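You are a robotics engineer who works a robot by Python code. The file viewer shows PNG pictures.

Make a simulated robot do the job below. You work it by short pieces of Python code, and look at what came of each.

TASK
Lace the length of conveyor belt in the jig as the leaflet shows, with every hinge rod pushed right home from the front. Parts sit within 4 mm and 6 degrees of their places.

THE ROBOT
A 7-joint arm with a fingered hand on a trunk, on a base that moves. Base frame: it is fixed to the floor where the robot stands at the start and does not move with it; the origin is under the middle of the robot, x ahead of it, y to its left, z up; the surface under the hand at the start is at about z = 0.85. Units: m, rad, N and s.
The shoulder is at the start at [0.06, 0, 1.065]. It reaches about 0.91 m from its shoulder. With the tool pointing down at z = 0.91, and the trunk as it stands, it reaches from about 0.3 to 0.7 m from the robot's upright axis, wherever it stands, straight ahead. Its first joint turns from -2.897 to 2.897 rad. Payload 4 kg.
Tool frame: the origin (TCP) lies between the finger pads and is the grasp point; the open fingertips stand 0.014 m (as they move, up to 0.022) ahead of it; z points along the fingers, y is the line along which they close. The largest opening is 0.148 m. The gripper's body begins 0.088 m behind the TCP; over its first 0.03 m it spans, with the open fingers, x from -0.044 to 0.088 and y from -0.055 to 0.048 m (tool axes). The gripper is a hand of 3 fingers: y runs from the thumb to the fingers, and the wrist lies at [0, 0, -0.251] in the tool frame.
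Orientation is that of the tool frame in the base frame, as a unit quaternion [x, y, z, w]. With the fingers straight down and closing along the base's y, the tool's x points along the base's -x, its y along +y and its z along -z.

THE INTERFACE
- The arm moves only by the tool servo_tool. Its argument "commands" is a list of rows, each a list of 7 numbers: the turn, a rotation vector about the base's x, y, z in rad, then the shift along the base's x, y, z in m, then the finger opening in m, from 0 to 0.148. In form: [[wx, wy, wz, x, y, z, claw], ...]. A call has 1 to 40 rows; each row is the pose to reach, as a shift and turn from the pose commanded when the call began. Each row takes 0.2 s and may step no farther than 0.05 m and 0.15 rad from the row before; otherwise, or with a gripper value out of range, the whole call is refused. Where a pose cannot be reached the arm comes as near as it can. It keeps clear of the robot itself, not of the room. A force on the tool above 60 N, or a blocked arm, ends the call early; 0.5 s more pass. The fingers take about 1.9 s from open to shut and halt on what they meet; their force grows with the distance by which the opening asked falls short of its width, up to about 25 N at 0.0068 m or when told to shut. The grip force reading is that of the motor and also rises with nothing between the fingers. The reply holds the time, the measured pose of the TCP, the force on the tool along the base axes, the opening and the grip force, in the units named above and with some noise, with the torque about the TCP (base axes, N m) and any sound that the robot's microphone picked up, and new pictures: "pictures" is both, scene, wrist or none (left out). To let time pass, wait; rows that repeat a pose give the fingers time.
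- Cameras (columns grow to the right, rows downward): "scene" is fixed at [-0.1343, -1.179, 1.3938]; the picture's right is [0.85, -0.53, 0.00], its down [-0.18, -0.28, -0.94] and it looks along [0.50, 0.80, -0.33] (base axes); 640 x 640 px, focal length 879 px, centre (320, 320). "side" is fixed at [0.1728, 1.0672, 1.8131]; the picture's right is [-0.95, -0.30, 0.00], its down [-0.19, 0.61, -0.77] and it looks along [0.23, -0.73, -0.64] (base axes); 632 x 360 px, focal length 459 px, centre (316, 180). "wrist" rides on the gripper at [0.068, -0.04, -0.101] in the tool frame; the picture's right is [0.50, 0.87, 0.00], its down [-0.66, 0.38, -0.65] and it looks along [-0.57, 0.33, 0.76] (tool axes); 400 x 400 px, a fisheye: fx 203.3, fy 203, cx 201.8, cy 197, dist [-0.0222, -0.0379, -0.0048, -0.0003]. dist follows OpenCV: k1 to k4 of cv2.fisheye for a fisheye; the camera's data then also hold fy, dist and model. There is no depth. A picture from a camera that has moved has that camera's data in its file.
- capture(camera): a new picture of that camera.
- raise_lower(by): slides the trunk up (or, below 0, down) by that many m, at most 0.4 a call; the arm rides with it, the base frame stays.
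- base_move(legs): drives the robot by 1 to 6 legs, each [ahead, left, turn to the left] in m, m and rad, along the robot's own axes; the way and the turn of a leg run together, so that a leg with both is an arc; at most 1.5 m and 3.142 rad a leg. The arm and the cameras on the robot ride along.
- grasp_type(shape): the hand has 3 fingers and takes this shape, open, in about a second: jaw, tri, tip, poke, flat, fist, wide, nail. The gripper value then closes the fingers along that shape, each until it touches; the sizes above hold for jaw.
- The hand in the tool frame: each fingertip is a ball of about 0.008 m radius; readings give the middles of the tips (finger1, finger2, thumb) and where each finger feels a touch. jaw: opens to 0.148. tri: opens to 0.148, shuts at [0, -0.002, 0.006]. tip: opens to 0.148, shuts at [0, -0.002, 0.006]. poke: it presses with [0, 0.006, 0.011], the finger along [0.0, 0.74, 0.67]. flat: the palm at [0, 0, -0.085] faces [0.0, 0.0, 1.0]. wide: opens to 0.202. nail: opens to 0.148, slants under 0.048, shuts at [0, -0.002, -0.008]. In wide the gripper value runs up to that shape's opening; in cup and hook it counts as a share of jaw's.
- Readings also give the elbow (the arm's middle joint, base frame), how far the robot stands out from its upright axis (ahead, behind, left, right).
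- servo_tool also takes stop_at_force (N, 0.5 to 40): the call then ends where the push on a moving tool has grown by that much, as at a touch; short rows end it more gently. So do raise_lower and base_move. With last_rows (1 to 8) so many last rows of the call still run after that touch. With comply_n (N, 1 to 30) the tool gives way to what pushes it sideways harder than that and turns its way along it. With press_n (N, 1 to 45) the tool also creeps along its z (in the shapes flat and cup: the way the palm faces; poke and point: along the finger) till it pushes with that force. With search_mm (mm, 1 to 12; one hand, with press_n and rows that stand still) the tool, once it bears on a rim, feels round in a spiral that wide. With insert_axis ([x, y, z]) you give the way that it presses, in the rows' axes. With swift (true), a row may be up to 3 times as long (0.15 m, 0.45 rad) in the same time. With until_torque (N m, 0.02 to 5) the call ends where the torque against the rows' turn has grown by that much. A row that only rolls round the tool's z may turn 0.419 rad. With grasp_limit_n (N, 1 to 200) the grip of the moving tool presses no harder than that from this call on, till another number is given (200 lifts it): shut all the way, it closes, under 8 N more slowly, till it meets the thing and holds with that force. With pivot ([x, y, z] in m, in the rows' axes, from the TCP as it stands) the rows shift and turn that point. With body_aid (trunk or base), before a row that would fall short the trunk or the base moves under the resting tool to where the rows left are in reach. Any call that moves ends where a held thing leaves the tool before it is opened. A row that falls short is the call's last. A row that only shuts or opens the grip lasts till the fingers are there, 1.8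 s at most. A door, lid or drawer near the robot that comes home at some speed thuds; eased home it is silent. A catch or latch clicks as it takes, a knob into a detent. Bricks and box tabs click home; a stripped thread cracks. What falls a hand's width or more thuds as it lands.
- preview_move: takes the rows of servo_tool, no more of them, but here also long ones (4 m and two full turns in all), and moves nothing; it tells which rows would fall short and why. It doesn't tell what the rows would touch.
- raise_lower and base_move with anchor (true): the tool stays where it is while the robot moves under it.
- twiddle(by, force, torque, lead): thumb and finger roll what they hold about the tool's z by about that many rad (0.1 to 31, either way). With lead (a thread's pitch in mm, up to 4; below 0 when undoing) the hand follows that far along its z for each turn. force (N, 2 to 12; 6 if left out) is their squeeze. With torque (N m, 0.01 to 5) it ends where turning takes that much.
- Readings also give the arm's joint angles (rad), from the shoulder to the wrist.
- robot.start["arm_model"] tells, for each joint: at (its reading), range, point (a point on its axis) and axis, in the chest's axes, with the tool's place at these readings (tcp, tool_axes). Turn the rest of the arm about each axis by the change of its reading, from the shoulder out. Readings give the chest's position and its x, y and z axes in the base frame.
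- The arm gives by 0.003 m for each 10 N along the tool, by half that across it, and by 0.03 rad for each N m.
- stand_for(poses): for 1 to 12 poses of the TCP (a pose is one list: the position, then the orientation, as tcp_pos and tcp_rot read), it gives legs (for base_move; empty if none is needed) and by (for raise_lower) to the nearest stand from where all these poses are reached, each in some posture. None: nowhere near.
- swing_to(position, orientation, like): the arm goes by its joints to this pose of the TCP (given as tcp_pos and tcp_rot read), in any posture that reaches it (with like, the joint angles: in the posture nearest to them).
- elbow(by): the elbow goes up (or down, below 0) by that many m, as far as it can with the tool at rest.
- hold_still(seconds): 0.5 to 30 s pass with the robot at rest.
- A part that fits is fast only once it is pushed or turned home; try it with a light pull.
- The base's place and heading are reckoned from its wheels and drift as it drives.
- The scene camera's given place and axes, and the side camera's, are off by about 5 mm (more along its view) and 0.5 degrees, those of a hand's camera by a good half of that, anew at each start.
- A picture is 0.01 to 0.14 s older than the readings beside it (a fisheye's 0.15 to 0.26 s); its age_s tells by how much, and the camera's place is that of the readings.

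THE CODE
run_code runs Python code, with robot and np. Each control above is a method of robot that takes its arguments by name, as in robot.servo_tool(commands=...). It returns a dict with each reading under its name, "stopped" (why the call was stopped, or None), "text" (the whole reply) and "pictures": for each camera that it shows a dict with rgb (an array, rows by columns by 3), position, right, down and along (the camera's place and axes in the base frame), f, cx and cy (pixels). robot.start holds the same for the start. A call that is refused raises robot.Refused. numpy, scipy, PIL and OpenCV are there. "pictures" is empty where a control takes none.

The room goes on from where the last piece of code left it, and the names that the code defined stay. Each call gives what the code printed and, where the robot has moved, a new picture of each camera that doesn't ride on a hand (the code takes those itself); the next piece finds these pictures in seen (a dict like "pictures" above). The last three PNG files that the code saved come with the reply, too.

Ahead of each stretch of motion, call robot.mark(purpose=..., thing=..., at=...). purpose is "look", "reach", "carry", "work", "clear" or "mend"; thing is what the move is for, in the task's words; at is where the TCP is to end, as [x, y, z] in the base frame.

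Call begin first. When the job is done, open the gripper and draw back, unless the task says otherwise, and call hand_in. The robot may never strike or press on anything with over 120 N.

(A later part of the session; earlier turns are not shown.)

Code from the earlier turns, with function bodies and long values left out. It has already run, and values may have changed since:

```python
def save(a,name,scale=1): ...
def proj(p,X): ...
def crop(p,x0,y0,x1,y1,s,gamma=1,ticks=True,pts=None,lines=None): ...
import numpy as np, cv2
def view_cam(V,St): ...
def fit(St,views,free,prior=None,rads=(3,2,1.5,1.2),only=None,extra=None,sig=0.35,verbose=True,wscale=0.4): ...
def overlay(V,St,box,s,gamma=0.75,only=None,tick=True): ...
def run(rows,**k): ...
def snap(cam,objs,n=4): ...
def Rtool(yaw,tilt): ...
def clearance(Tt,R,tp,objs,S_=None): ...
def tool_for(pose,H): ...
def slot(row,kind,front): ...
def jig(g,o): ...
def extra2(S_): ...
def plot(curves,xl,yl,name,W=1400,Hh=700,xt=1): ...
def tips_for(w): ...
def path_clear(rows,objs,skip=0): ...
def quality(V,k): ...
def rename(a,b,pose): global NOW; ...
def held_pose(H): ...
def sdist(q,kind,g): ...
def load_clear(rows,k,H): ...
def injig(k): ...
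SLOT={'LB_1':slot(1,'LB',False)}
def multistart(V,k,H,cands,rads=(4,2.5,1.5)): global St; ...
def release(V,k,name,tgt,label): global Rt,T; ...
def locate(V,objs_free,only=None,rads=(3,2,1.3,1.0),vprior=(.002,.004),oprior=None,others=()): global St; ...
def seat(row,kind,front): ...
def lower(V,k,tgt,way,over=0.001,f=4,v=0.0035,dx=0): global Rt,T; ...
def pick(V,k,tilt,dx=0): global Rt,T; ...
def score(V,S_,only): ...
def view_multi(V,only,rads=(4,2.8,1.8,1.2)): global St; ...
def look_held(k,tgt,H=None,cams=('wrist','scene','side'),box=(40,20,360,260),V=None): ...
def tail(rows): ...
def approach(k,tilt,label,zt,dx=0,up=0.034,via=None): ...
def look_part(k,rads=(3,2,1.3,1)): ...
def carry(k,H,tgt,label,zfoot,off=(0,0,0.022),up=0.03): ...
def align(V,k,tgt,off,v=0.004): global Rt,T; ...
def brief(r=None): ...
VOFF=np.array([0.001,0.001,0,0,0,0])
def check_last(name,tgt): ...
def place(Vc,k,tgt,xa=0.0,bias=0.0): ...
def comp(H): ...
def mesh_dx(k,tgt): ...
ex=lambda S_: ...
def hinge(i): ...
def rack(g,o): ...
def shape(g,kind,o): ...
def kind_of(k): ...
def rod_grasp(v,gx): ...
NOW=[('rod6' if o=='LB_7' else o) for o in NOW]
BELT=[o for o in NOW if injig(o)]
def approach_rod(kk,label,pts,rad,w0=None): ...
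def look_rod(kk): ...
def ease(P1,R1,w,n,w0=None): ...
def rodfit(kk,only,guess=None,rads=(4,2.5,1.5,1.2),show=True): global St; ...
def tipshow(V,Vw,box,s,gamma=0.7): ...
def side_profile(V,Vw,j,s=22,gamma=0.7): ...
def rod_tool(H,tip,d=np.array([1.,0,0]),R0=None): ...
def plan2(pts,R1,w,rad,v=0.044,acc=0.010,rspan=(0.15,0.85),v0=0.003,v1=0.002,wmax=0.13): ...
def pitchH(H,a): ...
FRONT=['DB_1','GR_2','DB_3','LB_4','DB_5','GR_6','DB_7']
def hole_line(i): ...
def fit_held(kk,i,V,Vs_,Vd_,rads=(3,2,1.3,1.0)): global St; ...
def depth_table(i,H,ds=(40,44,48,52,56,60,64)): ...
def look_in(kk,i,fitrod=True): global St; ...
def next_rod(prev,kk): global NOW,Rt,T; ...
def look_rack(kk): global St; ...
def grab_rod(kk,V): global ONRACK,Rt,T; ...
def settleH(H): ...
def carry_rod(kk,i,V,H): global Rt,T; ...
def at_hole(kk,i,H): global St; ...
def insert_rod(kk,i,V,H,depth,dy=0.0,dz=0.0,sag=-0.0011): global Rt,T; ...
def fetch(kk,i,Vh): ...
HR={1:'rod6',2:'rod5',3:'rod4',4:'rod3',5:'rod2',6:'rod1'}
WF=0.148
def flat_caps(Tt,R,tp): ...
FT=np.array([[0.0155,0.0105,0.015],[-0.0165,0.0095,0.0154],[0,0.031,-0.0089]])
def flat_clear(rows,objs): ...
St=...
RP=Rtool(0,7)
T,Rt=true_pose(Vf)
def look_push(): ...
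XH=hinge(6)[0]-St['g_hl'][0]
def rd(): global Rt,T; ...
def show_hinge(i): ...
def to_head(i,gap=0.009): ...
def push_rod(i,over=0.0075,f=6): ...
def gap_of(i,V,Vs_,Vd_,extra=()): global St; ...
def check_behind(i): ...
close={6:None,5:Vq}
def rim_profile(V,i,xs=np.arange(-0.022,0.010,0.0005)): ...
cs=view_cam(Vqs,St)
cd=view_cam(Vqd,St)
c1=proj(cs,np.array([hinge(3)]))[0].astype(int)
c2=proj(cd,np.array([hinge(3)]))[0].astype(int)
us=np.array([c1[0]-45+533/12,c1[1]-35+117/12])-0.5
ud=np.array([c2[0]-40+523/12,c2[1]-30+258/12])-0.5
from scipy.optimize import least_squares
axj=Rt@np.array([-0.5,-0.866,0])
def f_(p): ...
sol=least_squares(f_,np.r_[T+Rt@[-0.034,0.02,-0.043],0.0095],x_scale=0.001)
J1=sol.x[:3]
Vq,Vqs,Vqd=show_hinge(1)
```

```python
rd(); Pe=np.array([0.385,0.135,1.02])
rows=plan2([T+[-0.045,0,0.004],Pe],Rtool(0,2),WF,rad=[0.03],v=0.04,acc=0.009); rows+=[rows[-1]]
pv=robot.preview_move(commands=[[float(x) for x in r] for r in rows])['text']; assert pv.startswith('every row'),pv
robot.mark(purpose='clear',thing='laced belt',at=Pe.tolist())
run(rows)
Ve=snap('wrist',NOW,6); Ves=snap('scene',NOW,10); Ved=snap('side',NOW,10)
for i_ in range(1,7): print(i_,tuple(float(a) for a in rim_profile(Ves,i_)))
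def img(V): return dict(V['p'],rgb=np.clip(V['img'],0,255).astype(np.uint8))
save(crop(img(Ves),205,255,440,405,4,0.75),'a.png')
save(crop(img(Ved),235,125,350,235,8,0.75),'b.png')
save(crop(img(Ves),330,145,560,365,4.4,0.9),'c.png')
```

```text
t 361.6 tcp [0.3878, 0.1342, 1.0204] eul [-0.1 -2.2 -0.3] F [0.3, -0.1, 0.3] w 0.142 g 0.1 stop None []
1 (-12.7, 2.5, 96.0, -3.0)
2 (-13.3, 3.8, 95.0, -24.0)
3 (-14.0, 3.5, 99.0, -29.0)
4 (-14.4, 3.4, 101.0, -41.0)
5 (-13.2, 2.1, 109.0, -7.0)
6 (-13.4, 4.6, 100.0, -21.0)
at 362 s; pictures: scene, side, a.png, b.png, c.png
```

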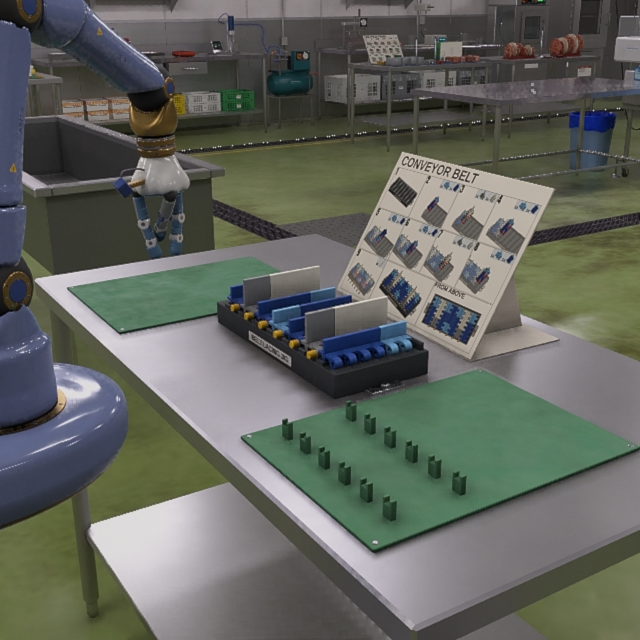

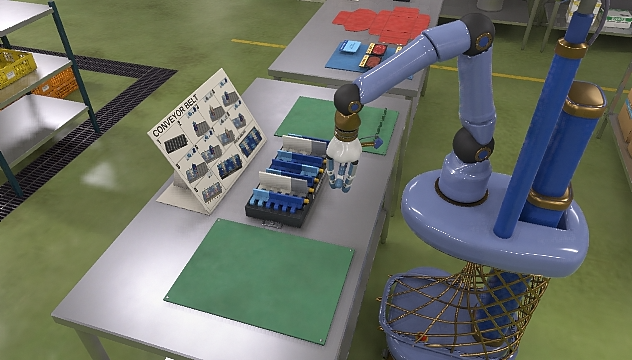

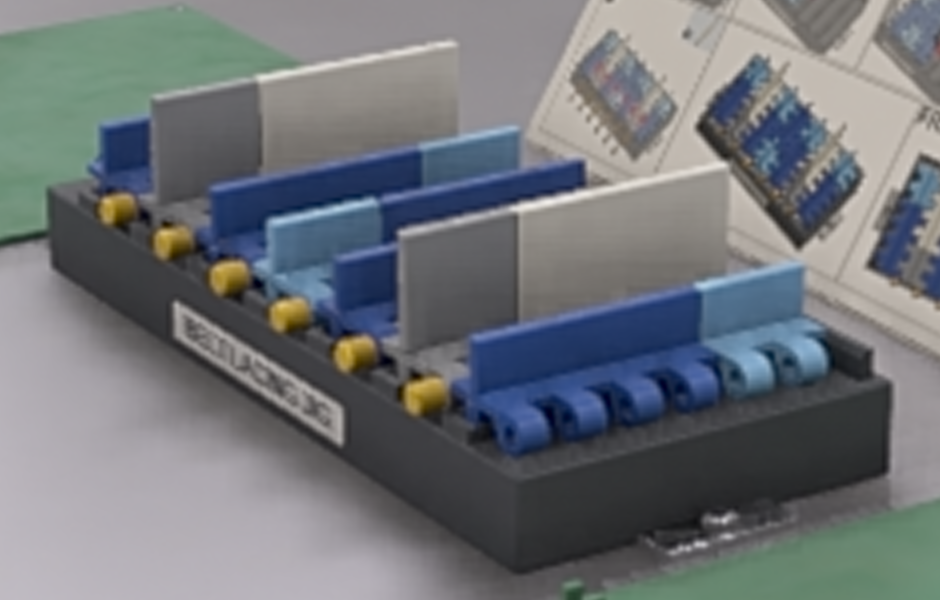

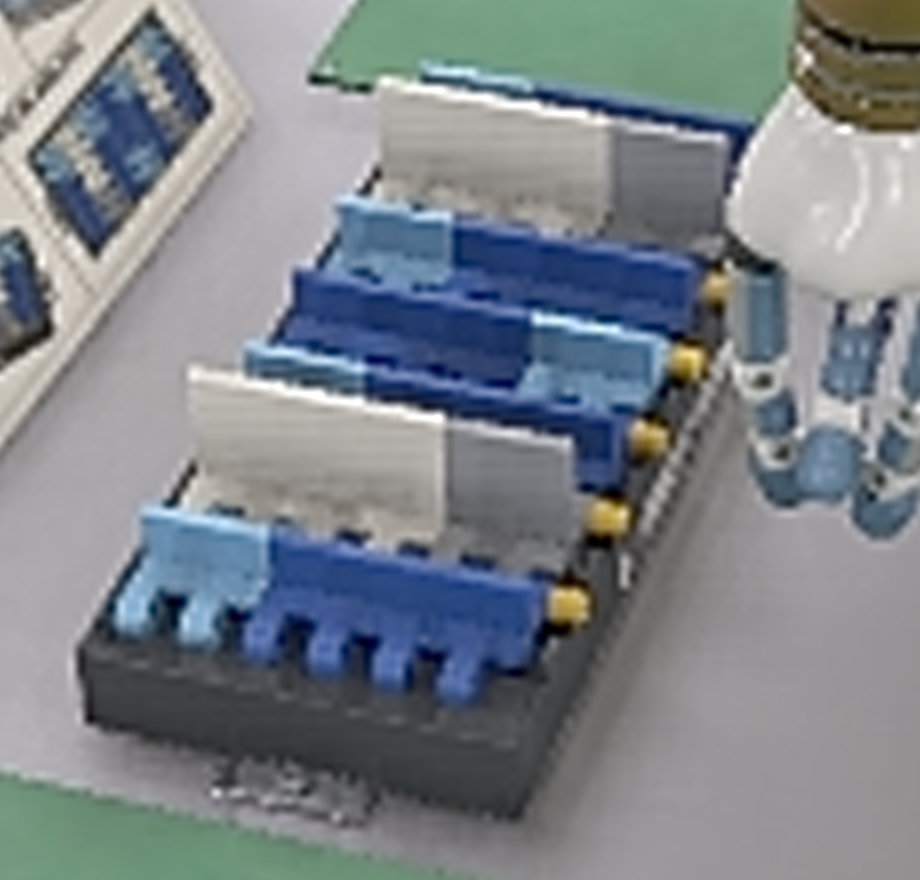

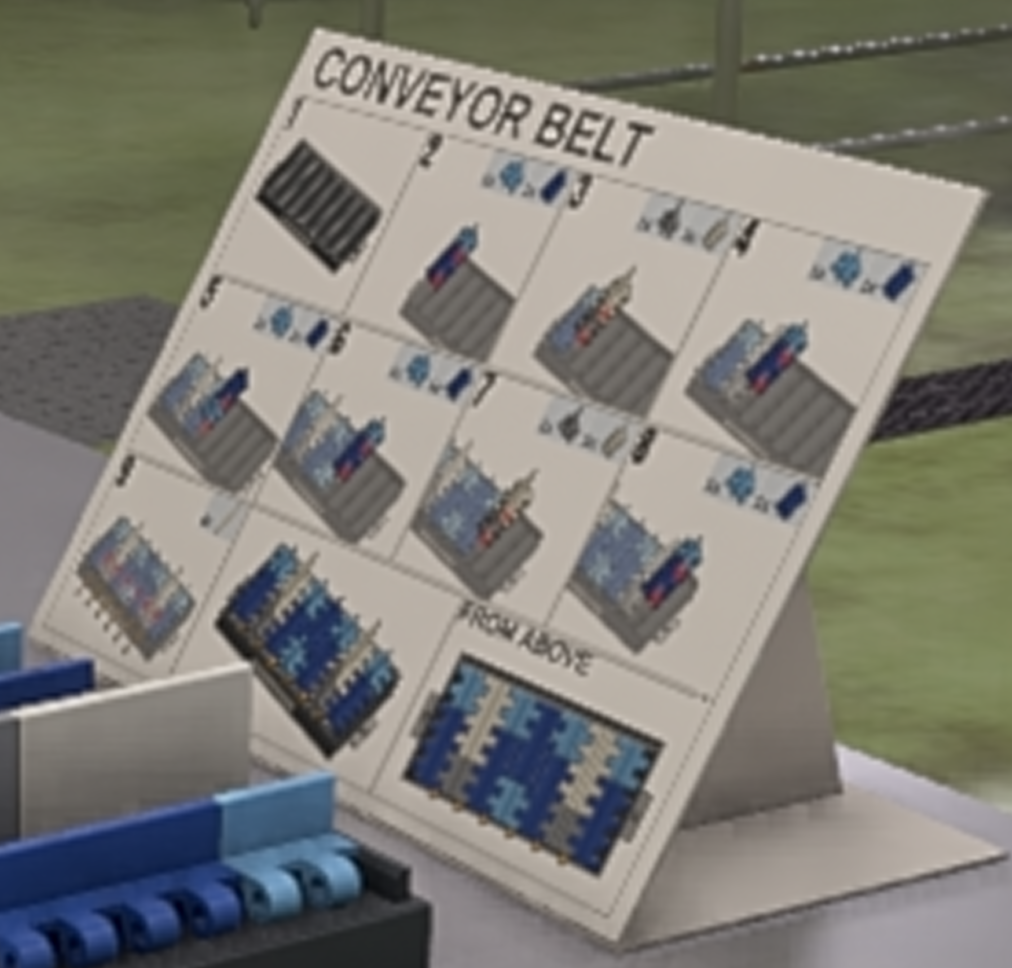

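```python
caps_of=flat_caps
view_multi(Ve,BELT+['jig'])
for i_ in range(1,7): St[HR[i_]]=np.r_[XH+0.001,hinge(i_)[1:]-[0,0.0004],0,0,0]
ks=BELT+list(HR.values())
for it in range(2):
    free={k_:([0,1,5] if k_ in BELT else [0]) for k_ in ks}; free[Ve['id']]=range(6)
    pr={k_:(St[k_].copy(),[.0015]*3+[.01]*3) for k_ in ks}; pr[Ve['id']]=(VOFF,[.0015]*3+[.004]*3)
    St,SD=fit(St,[Ve,Ves,Ved],free,pr,rads=(2,1.4,1),only=ks+['jig'],verbose=False)
for k_ in BELT:
    s_=np.asarray(SLOT[k_],float); print(k_,((St[k_][:2]-s_[:2])*1000).round(1),round(np.degrees(St[k_][5]),1))
for i_ in range(1,7):
    fm=FRONT[i_-1]; face=St[fm][0]-(0.0254 if fm[:2] in('GR','LB') else 0.0508)
    print('hinge',i_,'head to knuckle gap mm',round((face-St[HR[i_]][0]-St['g_hl'][0])*1000,1))
save(overlay(Ves,St,(205,255,440,405),4,only=ks+['jig']),'a.png')
save(crop(img(Ve),0,90,300,360,3.3,0.8),'b.png')
```

```text
view [1658, 1658, 1657, 1657] [ 0.5 -1.6 -2.8  0.6 -4.3  0.5]
LB_3 [0.2 0.4] 0.1
LB_7 [-0.2 -0.2] 0.6
LB_4 [0.8 0.6] -0.0
LB_5 [0.2 0.3] -0.1
GR_6 [1.1 0.3] 0.7
DB_7 [ 0.6 -0.3] -0.2
DB_5 [1.2 0.2] 0.2
DB_4 [0.2 0.3] -0.0
DB_3 [1.1 0.3] 0.1
DB_1 [1.  0.4] 0.4
LB_1 [0.4 0.4] 0.8
WH_6 [0.7 0.4] 0.4
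WH_2 [0.4 0.6] 0.2
GR_2 [1.  0.5] 0.7
hinge 1 head to knuckle gap mm -0.9
hinge 2 head to knuckle gap mm -0.7
hinge 3 head to knuckle gap mm -0.7
hinge 4 head to knuckle gap mm -0.6
hinge 5 head to knuckle gap mm -0.7
hinge 6 head to knuckle gap mm -1.0
at 362 s; pictures: a.png, b.png
```

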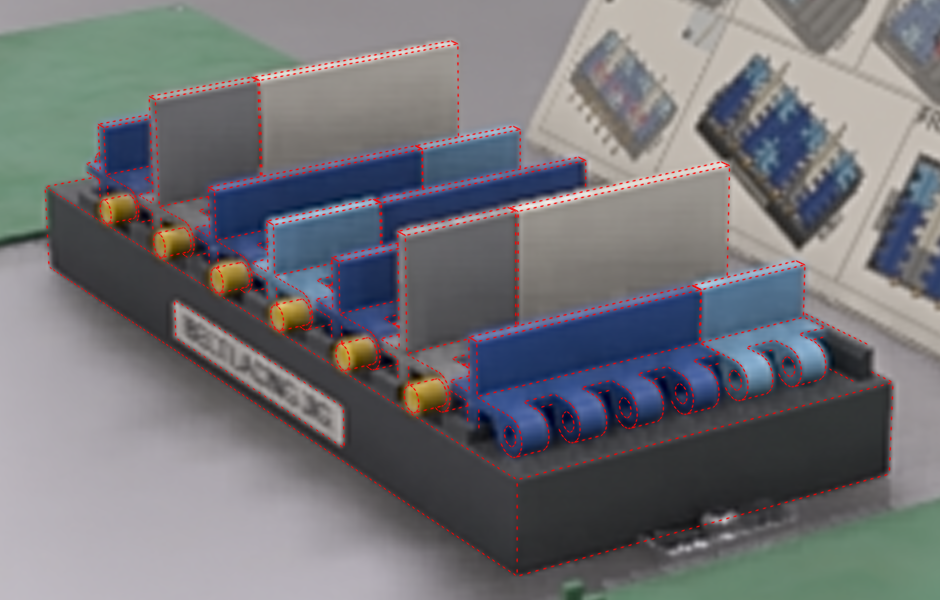

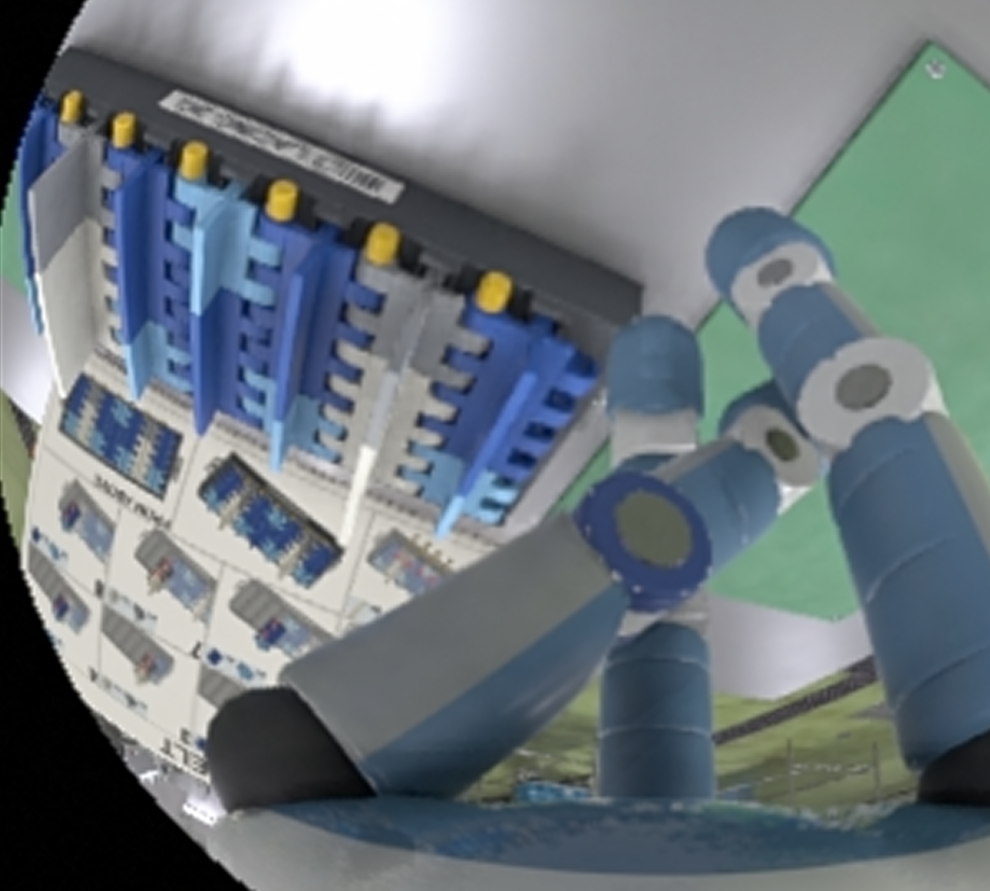

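Request:
hand_in()

```text
Handed in.
```

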